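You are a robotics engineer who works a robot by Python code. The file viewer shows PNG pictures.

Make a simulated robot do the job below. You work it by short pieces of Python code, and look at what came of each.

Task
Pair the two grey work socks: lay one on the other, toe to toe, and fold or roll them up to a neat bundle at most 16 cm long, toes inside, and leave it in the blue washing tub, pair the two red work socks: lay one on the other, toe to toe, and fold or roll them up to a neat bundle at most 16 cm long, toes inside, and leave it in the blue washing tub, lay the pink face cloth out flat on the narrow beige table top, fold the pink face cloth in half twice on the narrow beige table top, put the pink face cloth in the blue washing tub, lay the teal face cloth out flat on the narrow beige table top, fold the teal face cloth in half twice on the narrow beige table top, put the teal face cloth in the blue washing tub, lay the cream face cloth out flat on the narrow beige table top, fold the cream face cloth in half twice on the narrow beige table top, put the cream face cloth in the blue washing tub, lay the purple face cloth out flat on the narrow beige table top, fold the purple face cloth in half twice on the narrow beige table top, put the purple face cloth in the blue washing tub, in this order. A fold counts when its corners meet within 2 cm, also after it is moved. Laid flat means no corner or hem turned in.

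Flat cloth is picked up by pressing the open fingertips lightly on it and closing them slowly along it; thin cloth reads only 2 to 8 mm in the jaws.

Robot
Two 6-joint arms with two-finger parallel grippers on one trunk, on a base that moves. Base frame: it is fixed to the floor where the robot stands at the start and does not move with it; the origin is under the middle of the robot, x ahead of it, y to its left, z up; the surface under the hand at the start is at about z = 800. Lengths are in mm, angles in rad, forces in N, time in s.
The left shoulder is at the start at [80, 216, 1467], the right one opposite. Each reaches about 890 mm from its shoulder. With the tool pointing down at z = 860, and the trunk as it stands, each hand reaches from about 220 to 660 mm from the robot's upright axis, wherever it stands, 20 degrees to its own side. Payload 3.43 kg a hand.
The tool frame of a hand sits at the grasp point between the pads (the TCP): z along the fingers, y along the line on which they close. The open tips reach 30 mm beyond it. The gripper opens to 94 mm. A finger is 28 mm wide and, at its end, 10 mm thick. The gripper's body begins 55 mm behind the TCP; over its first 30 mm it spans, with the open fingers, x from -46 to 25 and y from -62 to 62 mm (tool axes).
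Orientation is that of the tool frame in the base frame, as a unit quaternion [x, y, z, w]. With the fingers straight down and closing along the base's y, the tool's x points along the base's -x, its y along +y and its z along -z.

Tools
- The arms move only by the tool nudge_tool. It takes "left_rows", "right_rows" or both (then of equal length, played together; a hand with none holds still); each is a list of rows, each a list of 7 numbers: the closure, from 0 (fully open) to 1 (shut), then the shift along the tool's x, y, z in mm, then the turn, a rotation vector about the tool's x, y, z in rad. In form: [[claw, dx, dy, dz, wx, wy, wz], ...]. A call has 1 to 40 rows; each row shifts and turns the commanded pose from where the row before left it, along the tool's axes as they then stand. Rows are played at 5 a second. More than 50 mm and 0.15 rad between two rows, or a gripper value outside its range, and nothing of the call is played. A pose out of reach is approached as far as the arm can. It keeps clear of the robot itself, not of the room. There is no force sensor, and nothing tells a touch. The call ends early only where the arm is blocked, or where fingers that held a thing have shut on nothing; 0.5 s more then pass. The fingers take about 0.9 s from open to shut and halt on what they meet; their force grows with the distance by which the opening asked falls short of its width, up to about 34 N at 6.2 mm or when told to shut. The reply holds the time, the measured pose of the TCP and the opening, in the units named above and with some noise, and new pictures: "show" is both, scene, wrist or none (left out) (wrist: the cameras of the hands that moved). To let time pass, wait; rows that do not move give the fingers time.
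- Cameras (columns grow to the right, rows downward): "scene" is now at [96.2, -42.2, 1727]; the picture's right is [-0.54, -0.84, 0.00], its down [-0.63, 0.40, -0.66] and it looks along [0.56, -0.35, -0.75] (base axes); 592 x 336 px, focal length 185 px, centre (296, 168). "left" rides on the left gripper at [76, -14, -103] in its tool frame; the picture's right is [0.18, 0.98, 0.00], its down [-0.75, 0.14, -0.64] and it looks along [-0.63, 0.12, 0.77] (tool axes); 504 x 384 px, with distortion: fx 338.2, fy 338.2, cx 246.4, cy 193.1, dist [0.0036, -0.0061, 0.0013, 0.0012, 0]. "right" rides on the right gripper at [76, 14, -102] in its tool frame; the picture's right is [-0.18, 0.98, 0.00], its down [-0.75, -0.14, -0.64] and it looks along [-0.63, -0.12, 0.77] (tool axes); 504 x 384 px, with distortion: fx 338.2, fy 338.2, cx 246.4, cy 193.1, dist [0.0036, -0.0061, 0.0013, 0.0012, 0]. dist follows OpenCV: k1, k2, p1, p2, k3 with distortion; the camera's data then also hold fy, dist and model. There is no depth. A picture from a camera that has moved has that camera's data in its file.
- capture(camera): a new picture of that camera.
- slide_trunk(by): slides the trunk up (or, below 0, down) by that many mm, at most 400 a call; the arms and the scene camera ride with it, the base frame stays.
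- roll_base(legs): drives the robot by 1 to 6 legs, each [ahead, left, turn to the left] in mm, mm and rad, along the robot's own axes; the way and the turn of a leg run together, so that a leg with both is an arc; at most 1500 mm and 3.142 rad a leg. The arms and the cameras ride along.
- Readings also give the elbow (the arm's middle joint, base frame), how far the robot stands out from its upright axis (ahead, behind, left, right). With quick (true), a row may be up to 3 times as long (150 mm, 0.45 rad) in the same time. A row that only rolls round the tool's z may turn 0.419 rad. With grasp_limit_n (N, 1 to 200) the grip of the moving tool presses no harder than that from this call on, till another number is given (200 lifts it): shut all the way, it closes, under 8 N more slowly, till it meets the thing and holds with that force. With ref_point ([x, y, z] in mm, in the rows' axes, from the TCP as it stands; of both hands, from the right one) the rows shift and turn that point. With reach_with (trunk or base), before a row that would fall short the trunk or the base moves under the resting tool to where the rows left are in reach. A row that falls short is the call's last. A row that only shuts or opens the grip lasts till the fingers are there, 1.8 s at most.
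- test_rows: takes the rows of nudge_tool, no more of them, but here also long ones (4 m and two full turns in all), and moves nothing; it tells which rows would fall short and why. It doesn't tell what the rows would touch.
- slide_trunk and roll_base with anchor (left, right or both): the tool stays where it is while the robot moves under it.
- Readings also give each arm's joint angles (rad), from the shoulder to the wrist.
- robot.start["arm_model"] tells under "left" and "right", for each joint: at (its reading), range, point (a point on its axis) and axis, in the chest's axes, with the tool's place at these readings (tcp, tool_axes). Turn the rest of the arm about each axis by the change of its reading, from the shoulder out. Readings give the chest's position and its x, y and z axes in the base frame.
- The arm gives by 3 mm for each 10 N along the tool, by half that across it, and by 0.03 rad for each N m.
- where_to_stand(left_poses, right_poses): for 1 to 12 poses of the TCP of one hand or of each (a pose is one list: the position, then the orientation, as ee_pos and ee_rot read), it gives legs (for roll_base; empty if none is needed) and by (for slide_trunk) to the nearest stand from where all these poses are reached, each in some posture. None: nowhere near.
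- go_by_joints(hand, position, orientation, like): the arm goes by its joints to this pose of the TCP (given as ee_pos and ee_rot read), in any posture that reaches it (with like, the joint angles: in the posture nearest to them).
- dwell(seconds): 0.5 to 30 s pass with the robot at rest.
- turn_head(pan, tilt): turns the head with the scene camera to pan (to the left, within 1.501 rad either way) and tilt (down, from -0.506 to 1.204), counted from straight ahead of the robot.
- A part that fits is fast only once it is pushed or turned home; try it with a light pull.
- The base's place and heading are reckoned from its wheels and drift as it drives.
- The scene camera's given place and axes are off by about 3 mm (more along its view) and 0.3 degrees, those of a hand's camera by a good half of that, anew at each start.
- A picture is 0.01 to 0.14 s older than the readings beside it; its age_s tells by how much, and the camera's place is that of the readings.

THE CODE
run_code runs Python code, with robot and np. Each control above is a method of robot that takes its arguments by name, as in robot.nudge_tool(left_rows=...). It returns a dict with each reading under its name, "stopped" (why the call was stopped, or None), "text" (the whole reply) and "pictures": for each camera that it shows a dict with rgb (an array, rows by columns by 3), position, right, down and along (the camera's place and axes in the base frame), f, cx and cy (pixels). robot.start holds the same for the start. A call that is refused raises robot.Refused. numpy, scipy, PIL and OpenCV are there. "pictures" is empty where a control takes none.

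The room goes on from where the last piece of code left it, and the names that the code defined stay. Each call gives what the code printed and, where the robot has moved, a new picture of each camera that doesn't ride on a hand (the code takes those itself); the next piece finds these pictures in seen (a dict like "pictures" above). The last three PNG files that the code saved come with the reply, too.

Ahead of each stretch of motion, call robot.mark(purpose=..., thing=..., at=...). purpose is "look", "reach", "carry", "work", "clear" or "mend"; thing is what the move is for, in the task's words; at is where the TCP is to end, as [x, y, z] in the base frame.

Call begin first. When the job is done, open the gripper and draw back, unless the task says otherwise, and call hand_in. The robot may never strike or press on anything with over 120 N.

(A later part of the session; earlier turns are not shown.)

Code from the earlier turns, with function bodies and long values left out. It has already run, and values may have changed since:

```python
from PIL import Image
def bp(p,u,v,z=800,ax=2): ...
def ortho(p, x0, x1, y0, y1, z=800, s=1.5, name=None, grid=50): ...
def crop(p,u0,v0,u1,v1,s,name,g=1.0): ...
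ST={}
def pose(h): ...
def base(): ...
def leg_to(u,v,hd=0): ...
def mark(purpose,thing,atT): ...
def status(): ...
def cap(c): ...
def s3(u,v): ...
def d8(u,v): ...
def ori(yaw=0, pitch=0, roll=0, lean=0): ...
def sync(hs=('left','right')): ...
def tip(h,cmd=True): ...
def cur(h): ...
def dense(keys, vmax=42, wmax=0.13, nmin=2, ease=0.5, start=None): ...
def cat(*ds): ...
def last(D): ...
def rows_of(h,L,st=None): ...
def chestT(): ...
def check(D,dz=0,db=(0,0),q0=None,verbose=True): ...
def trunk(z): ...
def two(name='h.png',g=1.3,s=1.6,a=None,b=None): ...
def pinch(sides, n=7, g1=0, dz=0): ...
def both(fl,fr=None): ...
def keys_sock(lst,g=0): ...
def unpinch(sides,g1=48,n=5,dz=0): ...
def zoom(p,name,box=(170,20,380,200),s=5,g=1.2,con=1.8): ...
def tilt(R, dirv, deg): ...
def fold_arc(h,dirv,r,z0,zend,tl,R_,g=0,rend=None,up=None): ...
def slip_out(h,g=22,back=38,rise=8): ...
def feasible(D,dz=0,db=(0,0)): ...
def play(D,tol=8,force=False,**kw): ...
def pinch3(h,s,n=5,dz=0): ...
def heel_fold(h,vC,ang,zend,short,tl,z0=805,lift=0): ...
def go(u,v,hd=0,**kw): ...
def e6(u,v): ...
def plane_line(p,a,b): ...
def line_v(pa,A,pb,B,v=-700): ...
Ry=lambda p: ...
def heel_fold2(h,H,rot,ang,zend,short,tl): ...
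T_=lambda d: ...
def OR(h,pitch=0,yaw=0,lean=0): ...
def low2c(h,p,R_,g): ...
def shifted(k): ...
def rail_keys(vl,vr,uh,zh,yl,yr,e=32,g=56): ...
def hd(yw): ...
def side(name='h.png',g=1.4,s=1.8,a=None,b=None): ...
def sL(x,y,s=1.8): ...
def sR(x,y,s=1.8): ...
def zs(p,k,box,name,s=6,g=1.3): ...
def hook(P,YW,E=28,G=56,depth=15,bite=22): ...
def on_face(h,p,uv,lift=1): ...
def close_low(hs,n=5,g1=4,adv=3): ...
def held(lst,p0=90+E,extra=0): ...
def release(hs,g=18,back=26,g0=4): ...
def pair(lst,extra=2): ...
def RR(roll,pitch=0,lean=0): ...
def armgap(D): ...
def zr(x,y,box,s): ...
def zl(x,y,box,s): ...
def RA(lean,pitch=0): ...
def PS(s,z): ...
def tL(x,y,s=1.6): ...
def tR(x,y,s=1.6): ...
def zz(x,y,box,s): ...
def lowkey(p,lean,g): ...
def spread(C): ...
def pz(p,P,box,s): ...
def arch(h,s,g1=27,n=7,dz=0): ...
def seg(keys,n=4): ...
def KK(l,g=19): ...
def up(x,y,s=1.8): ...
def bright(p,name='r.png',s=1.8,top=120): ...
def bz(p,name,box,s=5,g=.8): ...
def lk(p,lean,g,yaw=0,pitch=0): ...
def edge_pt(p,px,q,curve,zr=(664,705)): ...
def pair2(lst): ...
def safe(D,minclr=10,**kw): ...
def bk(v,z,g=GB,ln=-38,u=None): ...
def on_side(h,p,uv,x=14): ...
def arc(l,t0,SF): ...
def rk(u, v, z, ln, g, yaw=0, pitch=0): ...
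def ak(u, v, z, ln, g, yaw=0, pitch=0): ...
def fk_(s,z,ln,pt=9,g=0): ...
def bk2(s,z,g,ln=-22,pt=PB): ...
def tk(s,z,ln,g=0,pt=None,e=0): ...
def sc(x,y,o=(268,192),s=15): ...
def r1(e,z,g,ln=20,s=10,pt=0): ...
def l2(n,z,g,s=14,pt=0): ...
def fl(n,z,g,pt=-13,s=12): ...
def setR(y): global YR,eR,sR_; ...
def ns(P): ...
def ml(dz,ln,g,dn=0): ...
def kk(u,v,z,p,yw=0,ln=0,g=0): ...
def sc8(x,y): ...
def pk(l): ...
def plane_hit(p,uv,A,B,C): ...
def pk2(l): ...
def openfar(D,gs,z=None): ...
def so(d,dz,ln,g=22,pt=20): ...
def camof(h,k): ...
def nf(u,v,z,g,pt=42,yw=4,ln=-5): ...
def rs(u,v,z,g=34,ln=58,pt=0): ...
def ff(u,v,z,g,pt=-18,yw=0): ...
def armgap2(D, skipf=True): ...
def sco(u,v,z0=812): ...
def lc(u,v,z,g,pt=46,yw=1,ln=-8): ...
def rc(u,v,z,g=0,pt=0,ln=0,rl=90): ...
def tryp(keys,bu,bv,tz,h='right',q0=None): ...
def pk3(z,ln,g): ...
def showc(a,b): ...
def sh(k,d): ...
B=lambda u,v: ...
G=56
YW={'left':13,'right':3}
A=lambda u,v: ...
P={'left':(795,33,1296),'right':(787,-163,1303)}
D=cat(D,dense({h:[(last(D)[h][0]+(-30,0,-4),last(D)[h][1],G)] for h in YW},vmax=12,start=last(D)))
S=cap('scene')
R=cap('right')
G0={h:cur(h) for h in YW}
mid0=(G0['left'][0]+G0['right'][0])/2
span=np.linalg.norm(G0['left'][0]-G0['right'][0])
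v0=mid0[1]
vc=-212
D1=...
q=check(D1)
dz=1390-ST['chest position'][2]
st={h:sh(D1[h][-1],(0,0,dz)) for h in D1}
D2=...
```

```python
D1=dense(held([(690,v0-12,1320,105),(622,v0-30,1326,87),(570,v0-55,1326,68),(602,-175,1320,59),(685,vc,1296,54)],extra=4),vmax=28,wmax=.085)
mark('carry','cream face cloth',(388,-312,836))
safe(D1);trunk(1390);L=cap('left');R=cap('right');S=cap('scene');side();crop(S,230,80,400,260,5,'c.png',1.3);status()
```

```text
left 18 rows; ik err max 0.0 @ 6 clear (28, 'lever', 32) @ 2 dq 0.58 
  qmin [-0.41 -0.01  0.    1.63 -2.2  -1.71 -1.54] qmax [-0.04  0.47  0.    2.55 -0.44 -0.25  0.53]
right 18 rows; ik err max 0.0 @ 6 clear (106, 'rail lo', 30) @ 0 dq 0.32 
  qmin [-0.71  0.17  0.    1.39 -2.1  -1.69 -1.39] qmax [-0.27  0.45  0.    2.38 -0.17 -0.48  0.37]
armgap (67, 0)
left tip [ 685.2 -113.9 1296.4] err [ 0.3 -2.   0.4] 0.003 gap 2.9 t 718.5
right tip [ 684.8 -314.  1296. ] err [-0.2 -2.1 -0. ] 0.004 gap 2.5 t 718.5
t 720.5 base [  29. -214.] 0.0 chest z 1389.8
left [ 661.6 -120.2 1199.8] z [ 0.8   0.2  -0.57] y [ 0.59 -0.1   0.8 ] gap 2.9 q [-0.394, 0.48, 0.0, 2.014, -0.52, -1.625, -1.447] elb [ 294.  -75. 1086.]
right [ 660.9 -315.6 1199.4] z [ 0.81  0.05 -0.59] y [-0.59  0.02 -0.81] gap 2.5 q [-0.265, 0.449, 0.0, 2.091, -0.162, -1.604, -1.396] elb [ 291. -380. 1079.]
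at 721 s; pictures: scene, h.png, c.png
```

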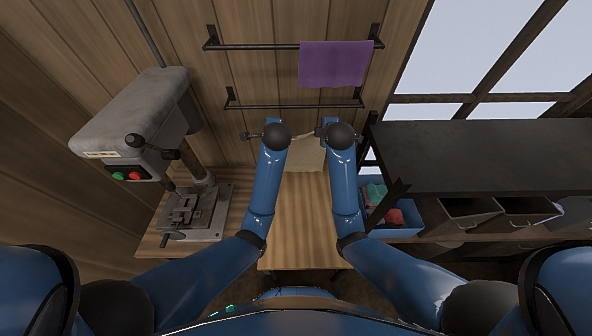

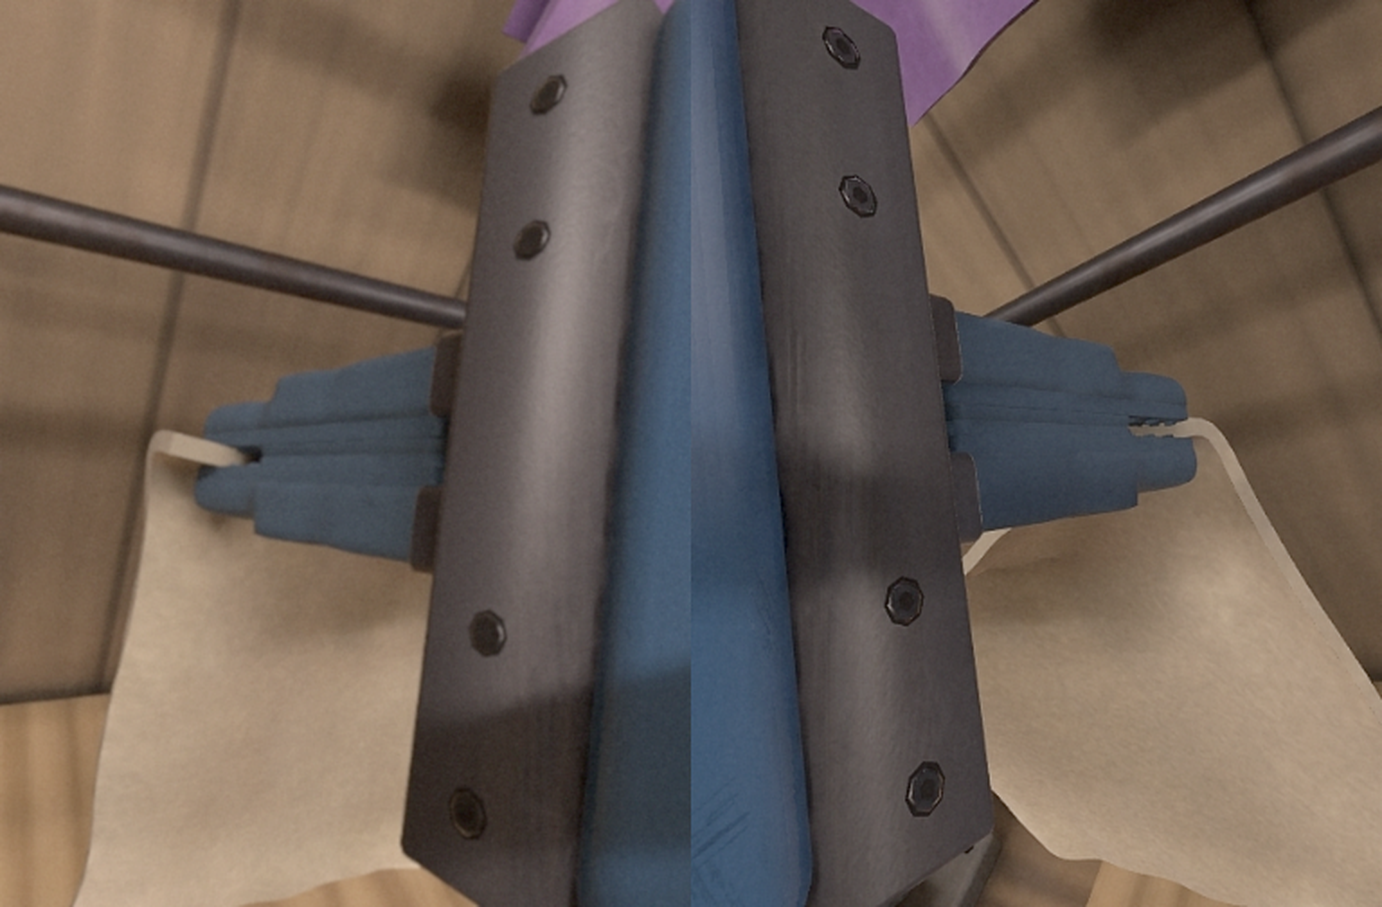

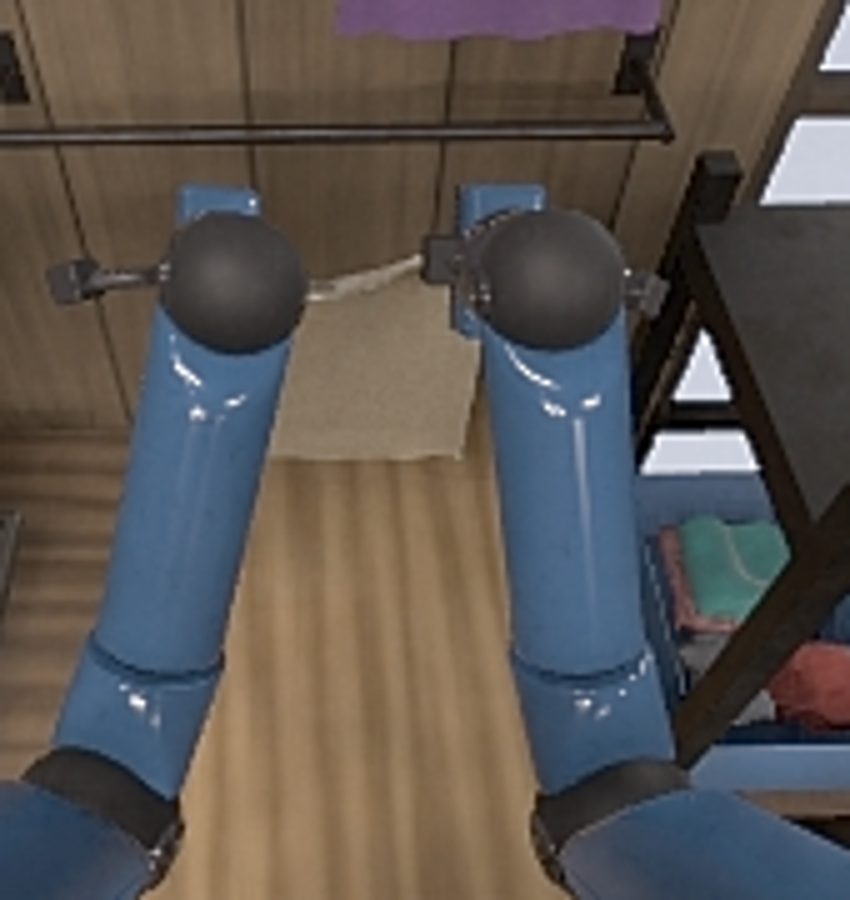

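```python
A=lambda u,v:(230+(u+.5)/5-.5,80+(v+.5)/5-.5)
for z in (895,910,925,940): print(z,bp(S,*A(461,458),z).round(),bp(S,*A(280,458),z).round(),bp(R,*sR(1060,857),z).round(),bp(L,*sL(400,868),z).round())
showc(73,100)
```

```text
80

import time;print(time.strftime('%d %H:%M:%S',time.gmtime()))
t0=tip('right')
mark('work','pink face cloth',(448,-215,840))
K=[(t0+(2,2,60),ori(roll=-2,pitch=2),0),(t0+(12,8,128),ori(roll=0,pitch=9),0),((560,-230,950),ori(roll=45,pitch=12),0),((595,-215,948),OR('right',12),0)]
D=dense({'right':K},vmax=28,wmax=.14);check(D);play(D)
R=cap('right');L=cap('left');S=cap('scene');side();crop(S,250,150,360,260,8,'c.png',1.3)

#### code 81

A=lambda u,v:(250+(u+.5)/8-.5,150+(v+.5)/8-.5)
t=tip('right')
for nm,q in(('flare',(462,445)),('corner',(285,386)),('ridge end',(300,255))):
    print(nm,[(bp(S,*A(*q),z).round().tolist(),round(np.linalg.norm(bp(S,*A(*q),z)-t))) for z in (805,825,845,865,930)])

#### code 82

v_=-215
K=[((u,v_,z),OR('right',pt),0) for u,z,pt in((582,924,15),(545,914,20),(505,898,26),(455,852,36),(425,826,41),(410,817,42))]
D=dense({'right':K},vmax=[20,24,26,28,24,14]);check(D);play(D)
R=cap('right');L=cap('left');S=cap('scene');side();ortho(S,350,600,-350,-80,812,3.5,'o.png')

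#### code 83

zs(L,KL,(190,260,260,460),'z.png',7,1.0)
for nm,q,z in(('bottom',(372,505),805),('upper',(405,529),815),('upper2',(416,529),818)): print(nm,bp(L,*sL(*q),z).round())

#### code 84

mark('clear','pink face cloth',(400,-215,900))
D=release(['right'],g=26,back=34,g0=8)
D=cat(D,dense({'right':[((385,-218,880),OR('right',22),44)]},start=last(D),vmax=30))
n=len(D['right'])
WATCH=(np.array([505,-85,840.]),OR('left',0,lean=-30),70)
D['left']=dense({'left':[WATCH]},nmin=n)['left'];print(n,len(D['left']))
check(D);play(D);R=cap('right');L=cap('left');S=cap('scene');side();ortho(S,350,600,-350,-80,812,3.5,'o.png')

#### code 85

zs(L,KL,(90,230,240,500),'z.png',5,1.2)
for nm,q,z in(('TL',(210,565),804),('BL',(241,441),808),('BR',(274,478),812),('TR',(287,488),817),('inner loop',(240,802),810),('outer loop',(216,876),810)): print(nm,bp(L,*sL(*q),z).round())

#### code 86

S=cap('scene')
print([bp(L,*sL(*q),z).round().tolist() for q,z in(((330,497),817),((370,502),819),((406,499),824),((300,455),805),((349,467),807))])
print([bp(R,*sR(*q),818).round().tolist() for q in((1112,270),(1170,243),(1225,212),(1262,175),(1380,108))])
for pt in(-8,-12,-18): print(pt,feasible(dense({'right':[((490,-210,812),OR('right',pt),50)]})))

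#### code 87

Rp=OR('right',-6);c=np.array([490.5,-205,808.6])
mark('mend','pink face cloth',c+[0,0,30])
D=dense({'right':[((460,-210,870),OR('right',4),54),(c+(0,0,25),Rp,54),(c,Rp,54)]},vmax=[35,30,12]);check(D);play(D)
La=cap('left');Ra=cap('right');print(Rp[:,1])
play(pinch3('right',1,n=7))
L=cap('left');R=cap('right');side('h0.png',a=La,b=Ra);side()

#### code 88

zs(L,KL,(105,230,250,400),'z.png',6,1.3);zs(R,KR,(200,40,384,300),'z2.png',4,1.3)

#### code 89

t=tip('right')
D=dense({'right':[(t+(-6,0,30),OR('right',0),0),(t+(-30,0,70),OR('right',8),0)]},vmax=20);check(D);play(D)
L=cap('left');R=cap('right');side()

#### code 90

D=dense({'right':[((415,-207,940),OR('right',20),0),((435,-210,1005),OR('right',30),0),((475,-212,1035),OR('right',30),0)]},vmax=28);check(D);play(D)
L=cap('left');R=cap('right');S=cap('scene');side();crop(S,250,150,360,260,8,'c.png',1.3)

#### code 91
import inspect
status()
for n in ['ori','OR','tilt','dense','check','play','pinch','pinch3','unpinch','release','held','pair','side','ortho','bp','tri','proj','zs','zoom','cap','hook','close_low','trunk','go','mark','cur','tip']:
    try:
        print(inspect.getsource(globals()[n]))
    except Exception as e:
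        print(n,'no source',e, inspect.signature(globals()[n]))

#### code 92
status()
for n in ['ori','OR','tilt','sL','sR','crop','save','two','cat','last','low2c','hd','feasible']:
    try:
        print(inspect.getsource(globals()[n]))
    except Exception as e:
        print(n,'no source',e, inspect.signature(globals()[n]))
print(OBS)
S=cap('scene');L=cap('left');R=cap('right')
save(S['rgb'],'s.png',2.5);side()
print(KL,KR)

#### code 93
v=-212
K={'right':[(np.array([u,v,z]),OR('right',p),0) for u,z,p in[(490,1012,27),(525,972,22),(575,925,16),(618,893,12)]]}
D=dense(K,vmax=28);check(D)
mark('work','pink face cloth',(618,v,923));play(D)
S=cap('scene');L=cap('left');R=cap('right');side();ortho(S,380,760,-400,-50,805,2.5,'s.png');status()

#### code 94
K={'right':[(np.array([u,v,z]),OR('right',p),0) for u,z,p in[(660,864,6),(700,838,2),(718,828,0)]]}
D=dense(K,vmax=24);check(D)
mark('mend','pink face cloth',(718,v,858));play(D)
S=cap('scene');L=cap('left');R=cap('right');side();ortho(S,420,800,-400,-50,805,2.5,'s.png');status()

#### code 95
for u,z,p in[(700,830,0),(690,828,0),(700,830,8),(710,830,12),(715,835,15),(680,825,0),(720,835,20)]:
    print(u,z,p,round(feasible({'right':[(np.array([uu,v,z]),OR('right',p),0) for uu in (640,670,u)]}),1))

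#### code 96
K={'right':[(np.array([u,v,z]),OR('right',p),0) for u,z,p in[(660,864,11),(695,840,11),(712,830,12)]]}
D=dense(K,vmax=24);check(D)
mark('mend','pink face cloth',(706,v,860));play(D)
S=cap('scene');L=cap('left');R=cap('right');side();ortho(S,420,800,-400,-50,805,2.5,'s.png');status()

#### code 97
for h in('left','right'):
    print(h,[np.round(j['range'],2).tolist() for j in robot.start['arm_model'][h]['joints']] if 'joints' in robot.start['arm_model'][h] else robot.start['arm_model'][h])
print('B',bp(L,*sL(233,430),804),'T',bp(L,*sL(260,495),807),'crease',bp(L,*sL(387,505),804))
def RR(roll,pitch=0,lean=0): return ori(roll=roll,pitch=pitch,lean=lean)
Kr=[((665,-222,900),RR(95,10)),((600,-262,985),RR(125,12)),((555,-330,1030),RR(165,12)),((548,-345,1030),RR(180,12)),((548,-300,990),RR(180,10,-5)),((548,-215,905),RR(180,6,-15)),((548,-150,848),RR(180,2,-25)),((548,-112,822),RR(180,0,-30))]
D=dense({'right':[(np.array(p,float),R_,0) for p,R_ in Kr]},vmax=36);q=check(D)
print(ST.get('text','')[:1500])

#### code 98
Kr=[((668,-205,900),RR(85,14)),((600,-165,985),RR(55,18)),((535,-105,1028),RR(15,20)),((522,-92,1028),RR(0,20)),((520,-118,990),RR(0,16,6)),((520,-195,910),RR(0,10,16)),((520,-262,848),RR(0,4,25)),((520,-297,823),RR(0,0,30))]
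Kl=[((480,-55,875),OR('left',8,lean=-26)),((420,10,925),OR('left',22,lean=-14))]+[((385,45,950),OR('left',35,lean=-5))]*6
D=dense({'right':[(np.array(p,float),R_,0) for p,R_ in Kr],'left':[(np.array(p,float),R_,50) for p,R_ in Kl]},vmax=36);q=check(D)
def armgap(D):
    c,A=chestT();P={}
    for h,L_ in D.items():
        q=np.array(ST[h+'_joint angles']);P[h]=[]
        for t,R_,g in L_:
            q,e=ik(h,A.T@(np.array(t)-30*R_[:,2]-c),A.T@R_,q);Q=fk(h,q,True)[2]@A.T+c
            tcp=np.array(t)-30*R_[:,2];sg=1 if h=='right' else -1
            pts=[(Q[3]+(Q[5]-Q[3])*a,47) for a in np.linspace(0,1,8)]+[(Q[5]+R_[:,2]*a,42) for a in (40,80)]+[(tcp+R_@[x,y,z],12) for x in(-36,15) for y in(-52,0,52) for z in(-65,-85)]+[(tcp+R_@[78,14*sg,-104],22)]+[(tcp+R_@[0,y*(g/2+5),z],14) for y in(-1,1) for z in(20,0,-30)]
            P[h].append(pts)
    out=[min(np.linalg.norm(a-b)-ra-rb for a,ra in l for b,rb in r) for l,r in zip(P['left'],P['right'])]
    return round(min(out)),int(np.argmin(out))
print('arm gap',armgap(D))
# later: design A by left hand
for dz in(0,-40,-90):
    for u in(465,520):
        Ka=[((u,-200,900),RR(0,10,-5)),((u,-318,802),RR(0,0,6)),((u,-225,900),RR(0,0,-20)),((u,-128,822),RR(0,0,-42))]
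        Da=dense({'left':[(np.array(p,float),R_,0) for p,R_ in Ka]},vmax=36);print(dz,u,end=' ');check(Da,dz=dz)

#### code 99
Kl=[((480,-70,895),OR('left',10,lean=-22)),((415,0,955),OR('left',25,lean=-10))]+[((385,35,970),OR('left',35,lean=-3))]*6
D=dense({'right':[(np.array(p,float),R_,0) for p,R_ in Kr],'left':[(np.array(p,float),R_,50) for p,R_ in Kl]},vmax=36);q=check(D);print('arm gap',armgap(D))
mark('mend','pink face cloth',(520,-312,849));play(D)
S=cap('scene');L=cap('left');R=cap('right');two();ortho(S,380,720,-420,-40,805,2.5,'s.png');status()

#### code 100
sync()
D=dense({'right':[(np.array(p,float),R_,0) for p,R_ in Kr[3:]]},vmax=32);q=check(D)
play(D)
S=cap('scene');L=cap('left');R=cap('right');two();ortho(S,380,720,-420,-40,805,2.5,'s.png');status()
at 721 s; pictures: none, as the robot has not moved
```

```python
A=lambda u,v:(230+(u+.5)/5-.5,80+(v+.5)/5-.5)
for z in (895,910,925,940): print(z,bp(S,*A(461,458),z).round(),bp(S,*A(280,458),z).round(),bp(R,*sR(1060,857),z).round(),bp(L,*sL(400,868),z).round())
```

```text
895 [ 705. -348.  895.] [ 706. -164.  895.] [691. -90. 895.] [ 690. -288.  895.]
910 [ 694. -346.  910.] [ 695. -165.  910.] [ 686. -103.  910.] [ 685. -279.  910.]
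925 [ 683. -343.  925.] [ 684. -166.  925.] [ 681. -116.  925.] [ 680. -270.  925.]
940 [ 671. -340.  940.] [ 672. -167.  940.] [ 676. -129.  940.] [ 675. -261.  940.]
at 721 s; pictures: none, as the robot has not moved
```

```python
D2=dense(held([(688,vc,1110,53),(678,vc,1066,52),(645,vc,1040,50),(560,vc,958,47),(470,vc,868,44),(428,vc,827,42),(408,vc,814,42)],extra=13),vmax=[36,28,30,36,36,30,18])
safe(D2);L=cap('left');R=cap('right');S=cap('scene');side();ortho(S,330,760,-420,-20,804,2.4,'o.png')
```

```text
left 17 rows; ik err max 0.0 @ 11 clear (22, 'table', 20) @ 16 dq 0.08 
  qmin [-0.83 -0.39  0.    1.9  -0.73 -1.58 -1.43] qmax [-0.37  0.45  0.    2.03 -0.5  -1.21 -0.61]
right 17 rows; ik err max 0.0 @ 11 clear (32, 'table', 30) @ 16 dq 0.09 
  qmin [-0.62 -0.49  0.    1.97 -0.47 -1.55 -1.39] qmax [-0.26  0.41  0.    2.1  -0.16 -0.88 -0.76]
armgap (73, 0)
left tip [ 407.7 -105.7  813. ] err [-0.4  1.7 -1. ] 0.005 gap 2.9 t 725.8
right tip [ 407.8 -315.9  814.3] err [-0.2  0.7  0.3] 0.005 gap 2.5 t 725.8
at 726 s; pictures: scene, h.png, o.png
```

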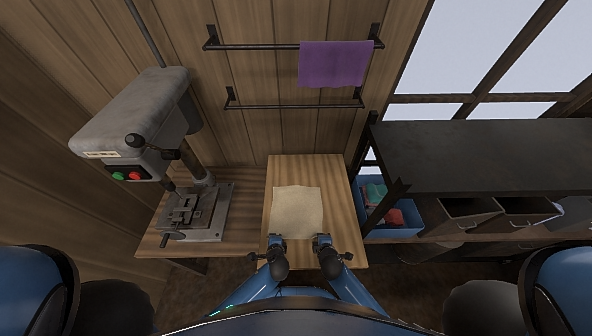

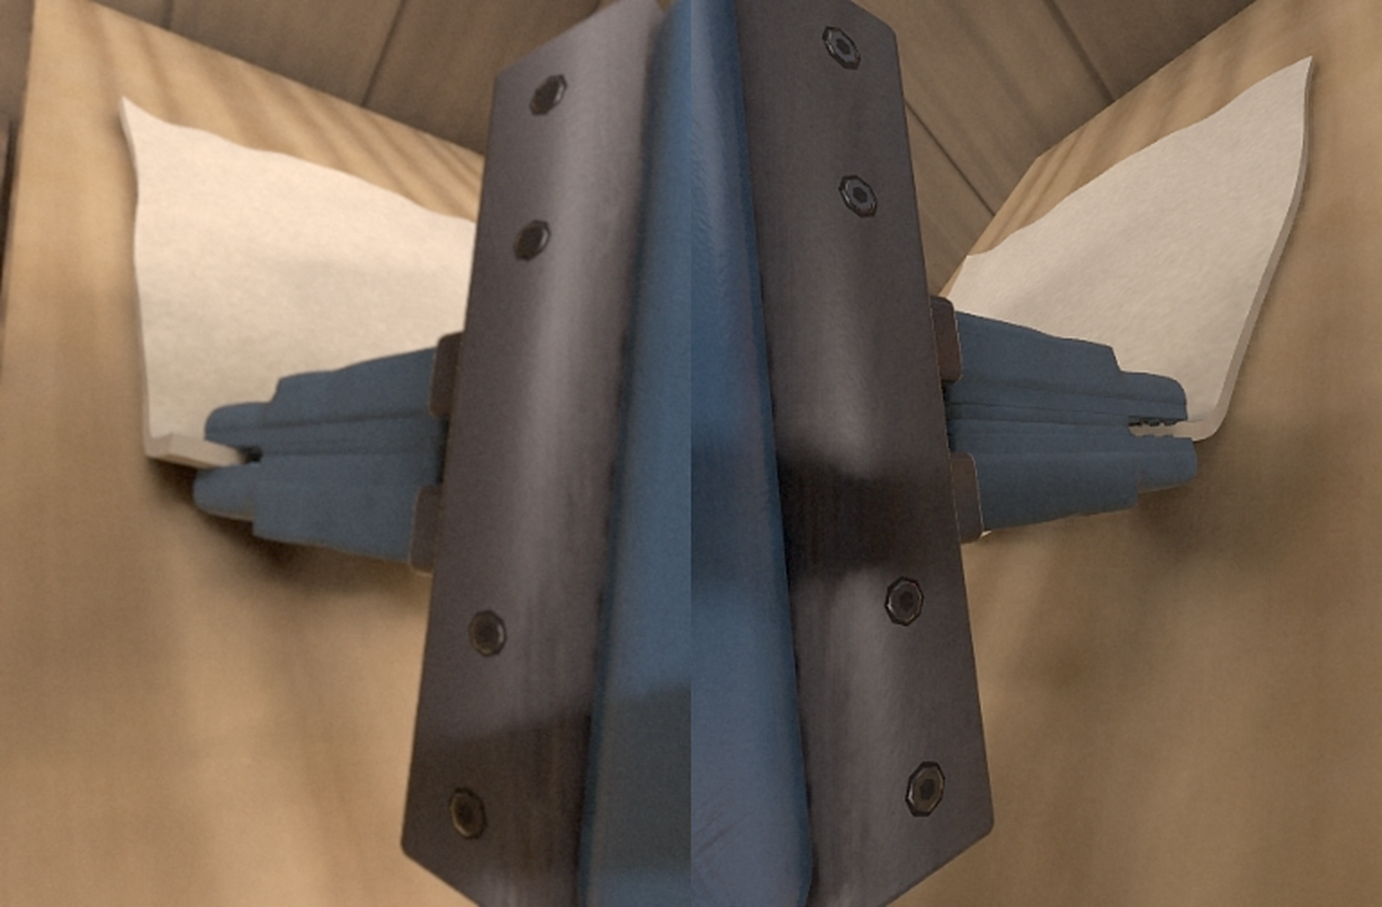

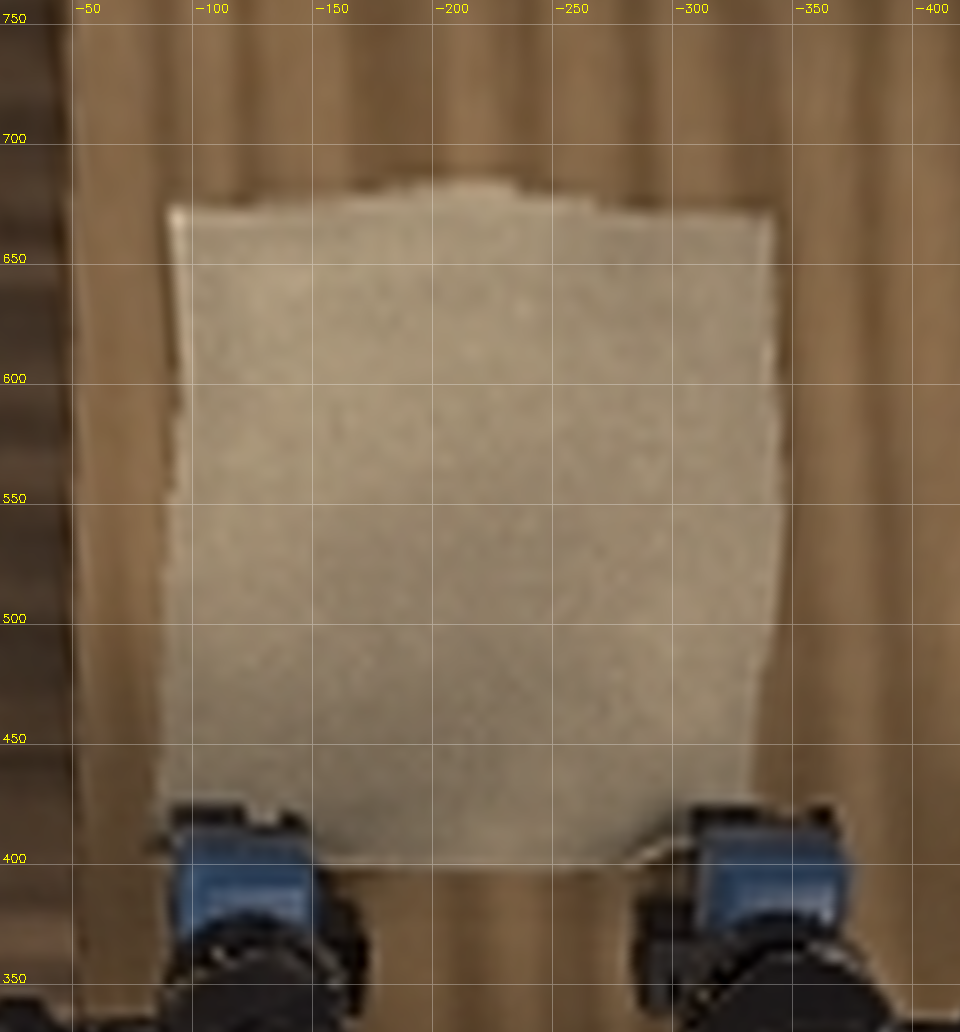

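```python
mark('clear','cream face cloth',(400,-318,935))
D=release(YW)
D=cat(D,dense({'left':[((388,-112,865),OR('left',36,8),32),((420,-114,905),OR('left',24,3),50)],'right':[((388,-316,865),OR('right',36,2),32),((420,-316,905),OR('right',24,0),50)]},start=last(D),vmax=34))
safe(D);L=cap('left');R=cap('right');S=cap('scene');side();ortho(S,330,760,-420,-20,804,2.4,'o.png')
Image.fromarray(np.hstack([ortho(L,360,720,-230,-50,804,2.6),ortho(R,360,720,-390,-210,804,2.6)])).save('o2.png')
```

```text
left 10 rows; ik err max 0.0 @ 0 clear (25, 'table', 20) @ 0 dq 0.23 
  qmin [-0.92 -0.45  0.    1.9  -0.74 -1.61 -1.05] qmax [-0.51 -0.27  0.    2.24 -0.22 -1.22 -0.54]
right 10 rows; ik err max 0.0 @ 7 clear (35, 'table', 30) @ 0 dq 0.22 
  qmin [-0.69 -0.55  0.    1.98 -0.5  -1.59 -1.13] qmax [-0.48 -0.27  0.    2.24 -0.19 -0.89 -0.7 ]
armgap (73, 4)
left tip [ 420.6 -112.3  903.4] err [ 0.5  1.8 -1.6] 0.005 gap 49.7 t 728.9
right tip [ 420.5 -315.7  904.3] err [ 0.5  0.3 -0.7] 0.003 gap 49.7 t 728.9
at 729 s; pictures: scene, h.png, o.png, o2.png
```

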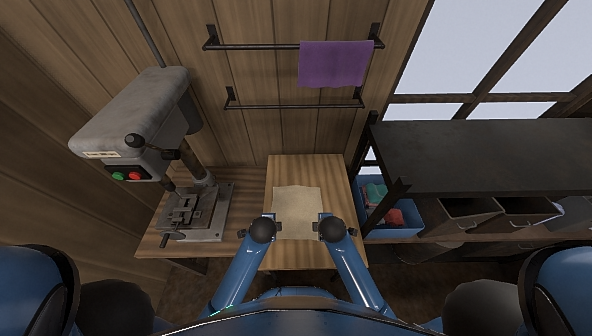

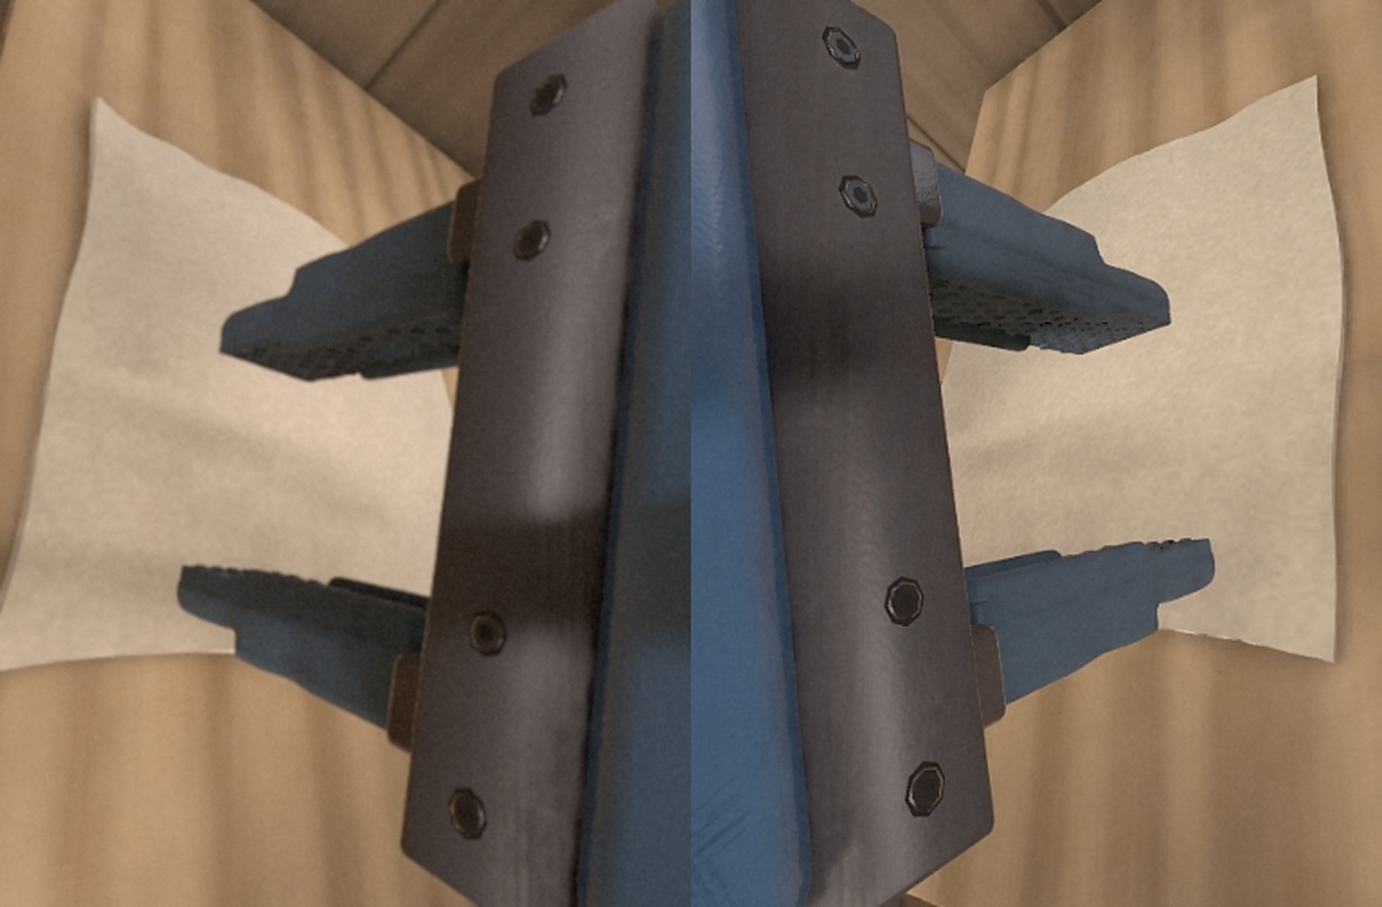

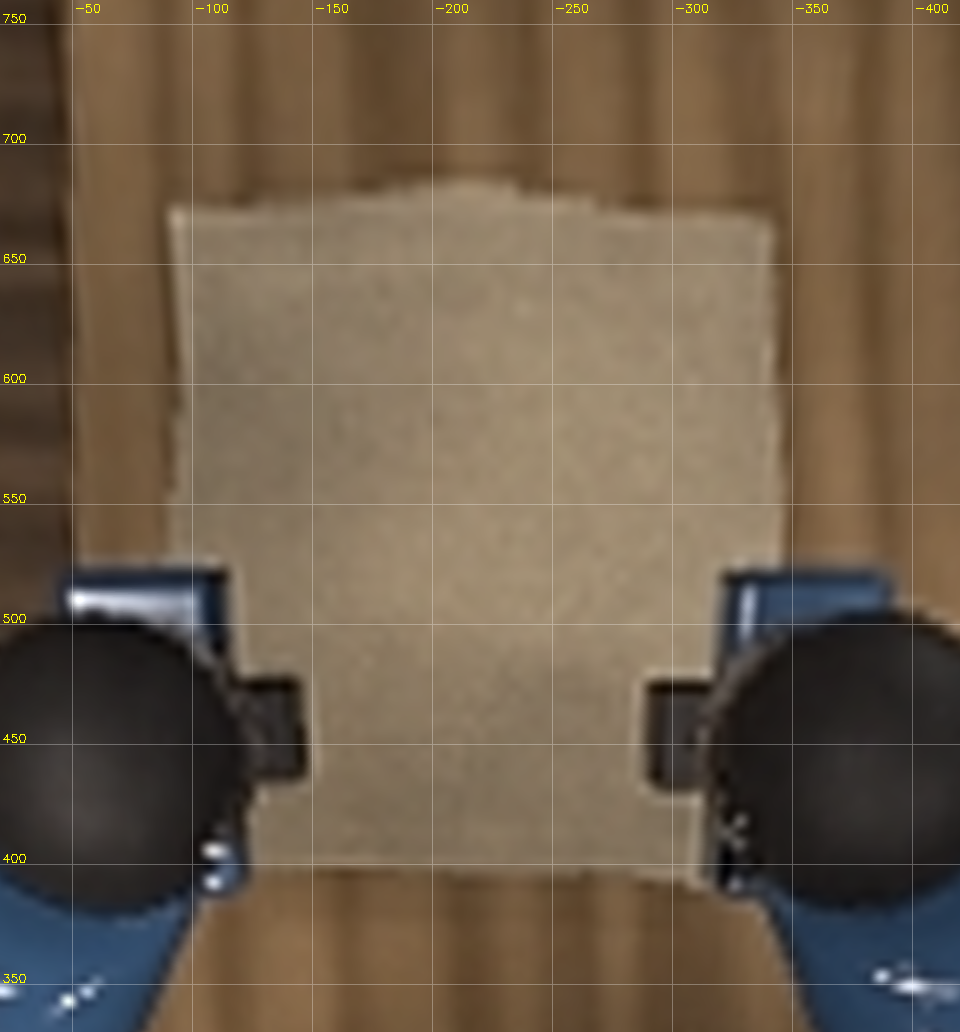

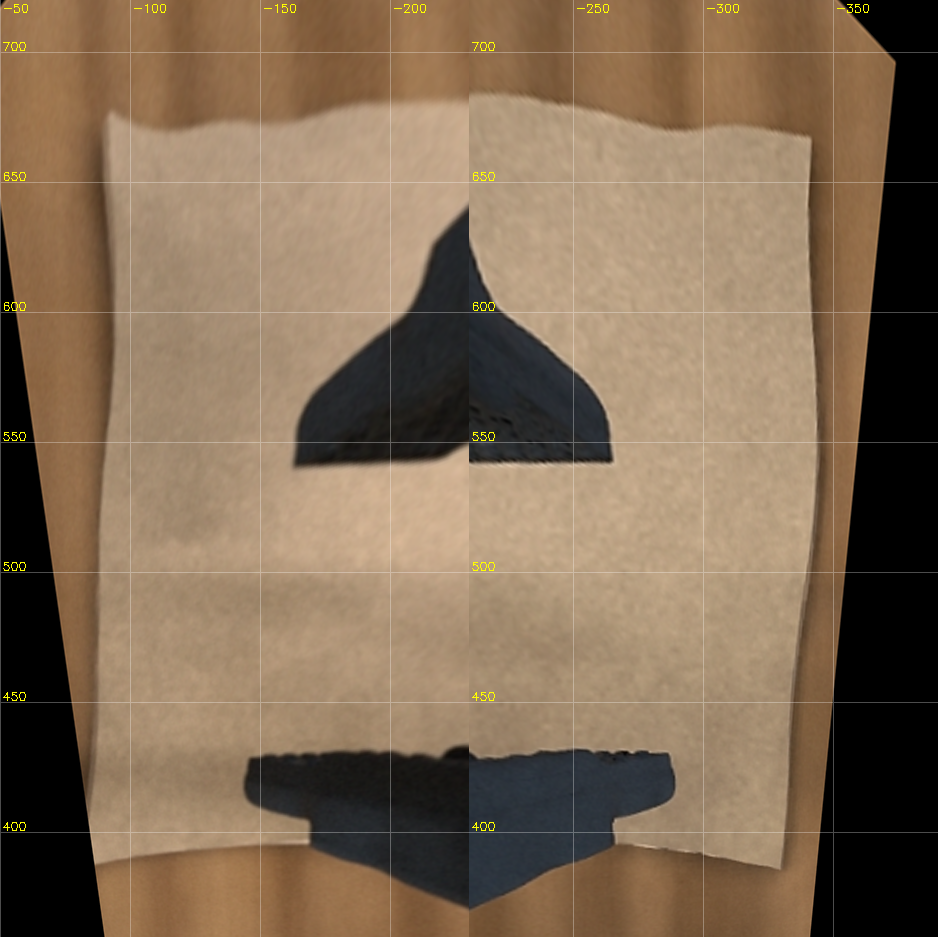

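```python
Lf,Rf,Sf=L,R,S
print('FL',bp(L,*sL(97,97),808).round(1),'FR',bp(R,*sR(1316,74),804).round(1),'NR',bp(R,*sR(1334,662),804).round(1))
print('L edge',[bp(L,*sL(*q),804).round(1) for q in((3,590),(24,535),(0,669),(60,662))])
Image.fromarray(np.hstack([ortho(S,640,700,-130,-70,804,8,grid=10),ortho(L,640,700,-130,-70,804,8,grid=10)])).save('o.png')
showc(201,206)
```

```text
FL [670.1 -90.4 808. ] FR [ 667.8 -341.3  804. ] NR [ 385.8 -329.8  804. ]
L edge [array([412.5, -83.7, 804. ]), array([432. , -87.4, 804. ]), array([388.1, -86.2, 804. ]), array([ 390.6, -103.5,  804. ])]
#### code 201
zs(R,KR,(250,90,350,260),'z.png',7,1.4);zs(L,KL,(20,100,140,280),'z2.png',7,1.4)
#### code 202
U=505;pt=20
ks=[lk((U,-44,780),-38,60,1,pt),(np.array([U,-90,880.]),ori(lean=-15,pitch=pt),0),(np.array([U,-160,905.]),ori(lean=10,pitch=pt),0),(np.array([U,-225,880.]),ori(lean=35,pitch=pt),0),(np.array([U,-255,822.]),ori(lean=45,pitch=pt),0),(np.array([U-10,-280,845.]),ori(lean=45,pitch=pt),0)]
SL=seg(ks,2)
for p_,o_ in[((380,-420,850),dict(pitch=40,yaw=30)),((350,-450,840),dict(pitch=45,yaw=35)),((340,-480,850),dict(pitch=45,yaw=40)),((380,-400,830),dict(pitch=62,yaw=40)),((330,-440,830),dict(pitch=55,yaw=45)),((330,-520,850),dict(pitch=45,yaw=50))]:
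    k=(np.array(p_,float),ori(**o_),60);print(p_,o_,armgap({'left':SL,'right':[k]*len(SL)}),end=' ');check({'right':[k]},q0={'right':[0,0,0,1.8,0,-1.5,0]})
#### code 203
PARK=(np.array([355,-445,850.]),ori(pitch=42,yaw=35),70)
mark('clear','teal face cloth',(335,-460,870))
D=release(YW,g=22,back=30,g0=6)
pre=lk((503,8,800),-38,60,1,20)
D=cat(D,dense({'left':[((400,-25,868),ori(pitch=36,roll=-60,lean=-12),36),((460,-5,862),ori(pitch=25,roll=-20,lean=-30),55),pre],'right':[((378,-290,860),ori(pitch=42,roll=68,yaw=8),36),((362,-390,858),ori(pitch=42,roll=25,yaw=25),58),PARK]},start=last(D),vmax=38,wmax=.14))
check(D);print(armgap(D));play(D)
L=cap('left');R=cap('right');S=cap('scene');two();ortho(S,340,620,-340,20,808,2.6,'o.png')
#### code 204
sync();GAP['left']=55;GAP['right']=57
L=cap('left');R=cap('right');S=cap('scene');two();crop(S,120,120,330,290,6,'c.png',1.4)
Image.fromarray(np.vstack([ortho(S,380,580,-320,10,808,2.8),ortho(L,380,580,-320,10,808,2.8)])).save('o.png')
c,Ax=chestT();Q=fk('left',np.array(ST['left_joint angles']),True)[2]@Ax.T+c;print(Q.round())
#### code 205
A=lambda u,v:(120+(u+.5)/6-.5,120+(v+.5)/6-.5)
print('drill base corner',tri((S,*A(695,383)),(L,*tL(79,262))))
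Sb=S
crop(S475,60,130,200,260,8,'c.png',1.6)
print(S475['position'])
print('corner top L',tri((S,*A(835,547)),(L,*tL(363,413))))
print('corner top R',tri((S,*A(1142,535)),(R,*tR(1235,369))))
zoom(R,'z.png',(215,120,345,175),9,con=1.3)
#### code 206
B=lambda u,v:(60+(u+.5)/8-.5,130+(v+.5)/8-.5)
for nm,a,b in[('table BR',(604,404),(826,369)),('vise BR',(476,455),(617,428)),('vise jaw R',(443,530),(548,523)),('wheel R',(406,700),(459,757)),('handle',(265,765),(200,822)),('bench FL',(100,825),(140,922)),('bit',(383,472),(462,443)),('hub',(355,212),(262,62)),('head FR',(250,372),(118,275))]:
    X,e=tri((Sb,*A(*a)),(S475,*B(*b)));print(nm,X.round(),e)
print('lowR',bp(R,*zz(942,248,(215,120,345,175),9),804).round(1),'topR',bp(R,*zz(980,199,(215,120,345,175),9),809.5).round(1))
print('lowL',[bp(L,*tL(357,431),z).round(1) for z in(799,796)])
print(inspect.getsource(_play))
at 729 s; pictures: o.png
```

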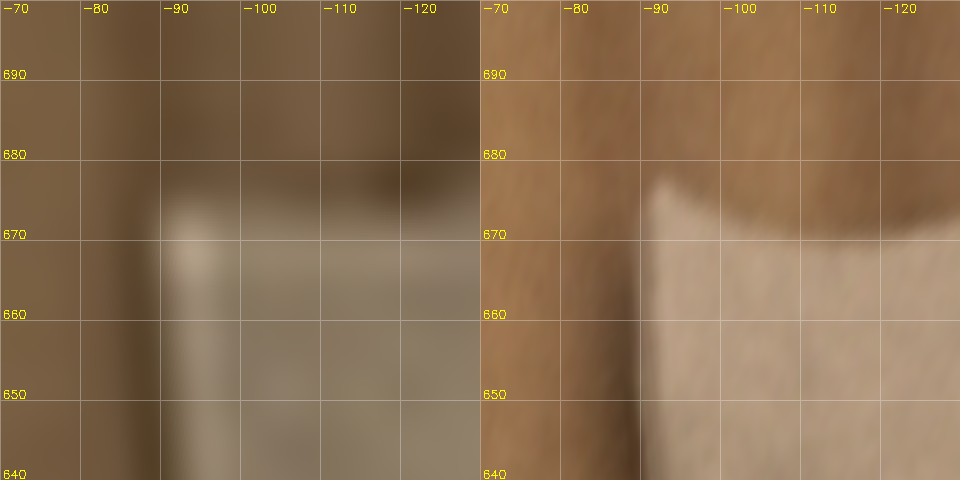

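```python
C0=dict(NL=(387,-80),NR=(385.8,-329.8),FL=(670,-90),FR=(667.8,-341.3))
cl=np.array([528.2,-114.5,799.2]);cr=np.array([531.2,-318.5,800.4]);OL,ORr=OR('left',0,.8),OR('right',0,.8);g=50
mark('reach','cream face cloth',cr+[0,0,30])
D=dense({'left':[(cl+(-10,0,32),OR('left',3,.8),g),(cl+(0,0,10),OL,g),(cl,OL,g)],'right':[(cr+(-10,0,32),OR('right',3,.8),g),(cr+(0,0,10),ORr,g),(cr,ORr,g)]},vmax=[38,20,9]);safe(D)
La=cap('left');Ra=cap('right');Sa=cap('scene')
play(pinch({'left':0,'right':0},n=7,dz=.3))
L=cap('left');R=cap('right');S=cap('scene');side()
Image.fromarray(np.hstack([ortho(Sa,370,700,-370,-50,804,2.2),ortho(S,370,700,-370,-50,804,2.2)])).save('o.png')
Image.fromarray(np.hstack([ortho(L,380,700,-230,-50,804,3),ortho(R,380,700,-390,-210,804,3)])).save('o2.png')
```

```text
left 7 rows; ik err max 0.0 @ 2 clear (82, 'table', 20) @ 6 dq 0.19 
  qmin [-0.44 -0.18  0.    1.44 -0.16 -1.73 -1.28] qmax [-0.27  0.22  0.    2.15 -0.   -1.65 -1.12]
right 7 rows; ik err max 0.0 @ 2 clear (83, 'table', 20) @ 6 dq 0.19 
  qmin [-0.42 -0.19  0.    1.43 -0.14 -1.73 -1.33] qmax [-0.26  0.23  0.    2.15 -0.   -1.64 -1.19]
armgap (103, 0)
left tip [ 529.8 -113.3  803.6] err [1.3 1.1 4.4] 0.009 gap 49.7 t 730.5
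right tip [ 532.  -317.7  803.9] err [0.7 0.7 3.5] 0.005 gap 49.7 t 730.5
left tip [ 529.7 -113.5  803.7] err [1.3 1.  4.2] 0.009 gap 7.9 t 739.3
right tip [ 531.1 -317.5  804.1] err [-0.2  1.1  3.4] 0.004 gap 6.8 t 739.3
at 739 s; pictures: scene, h.png, o.png, o2.png
```

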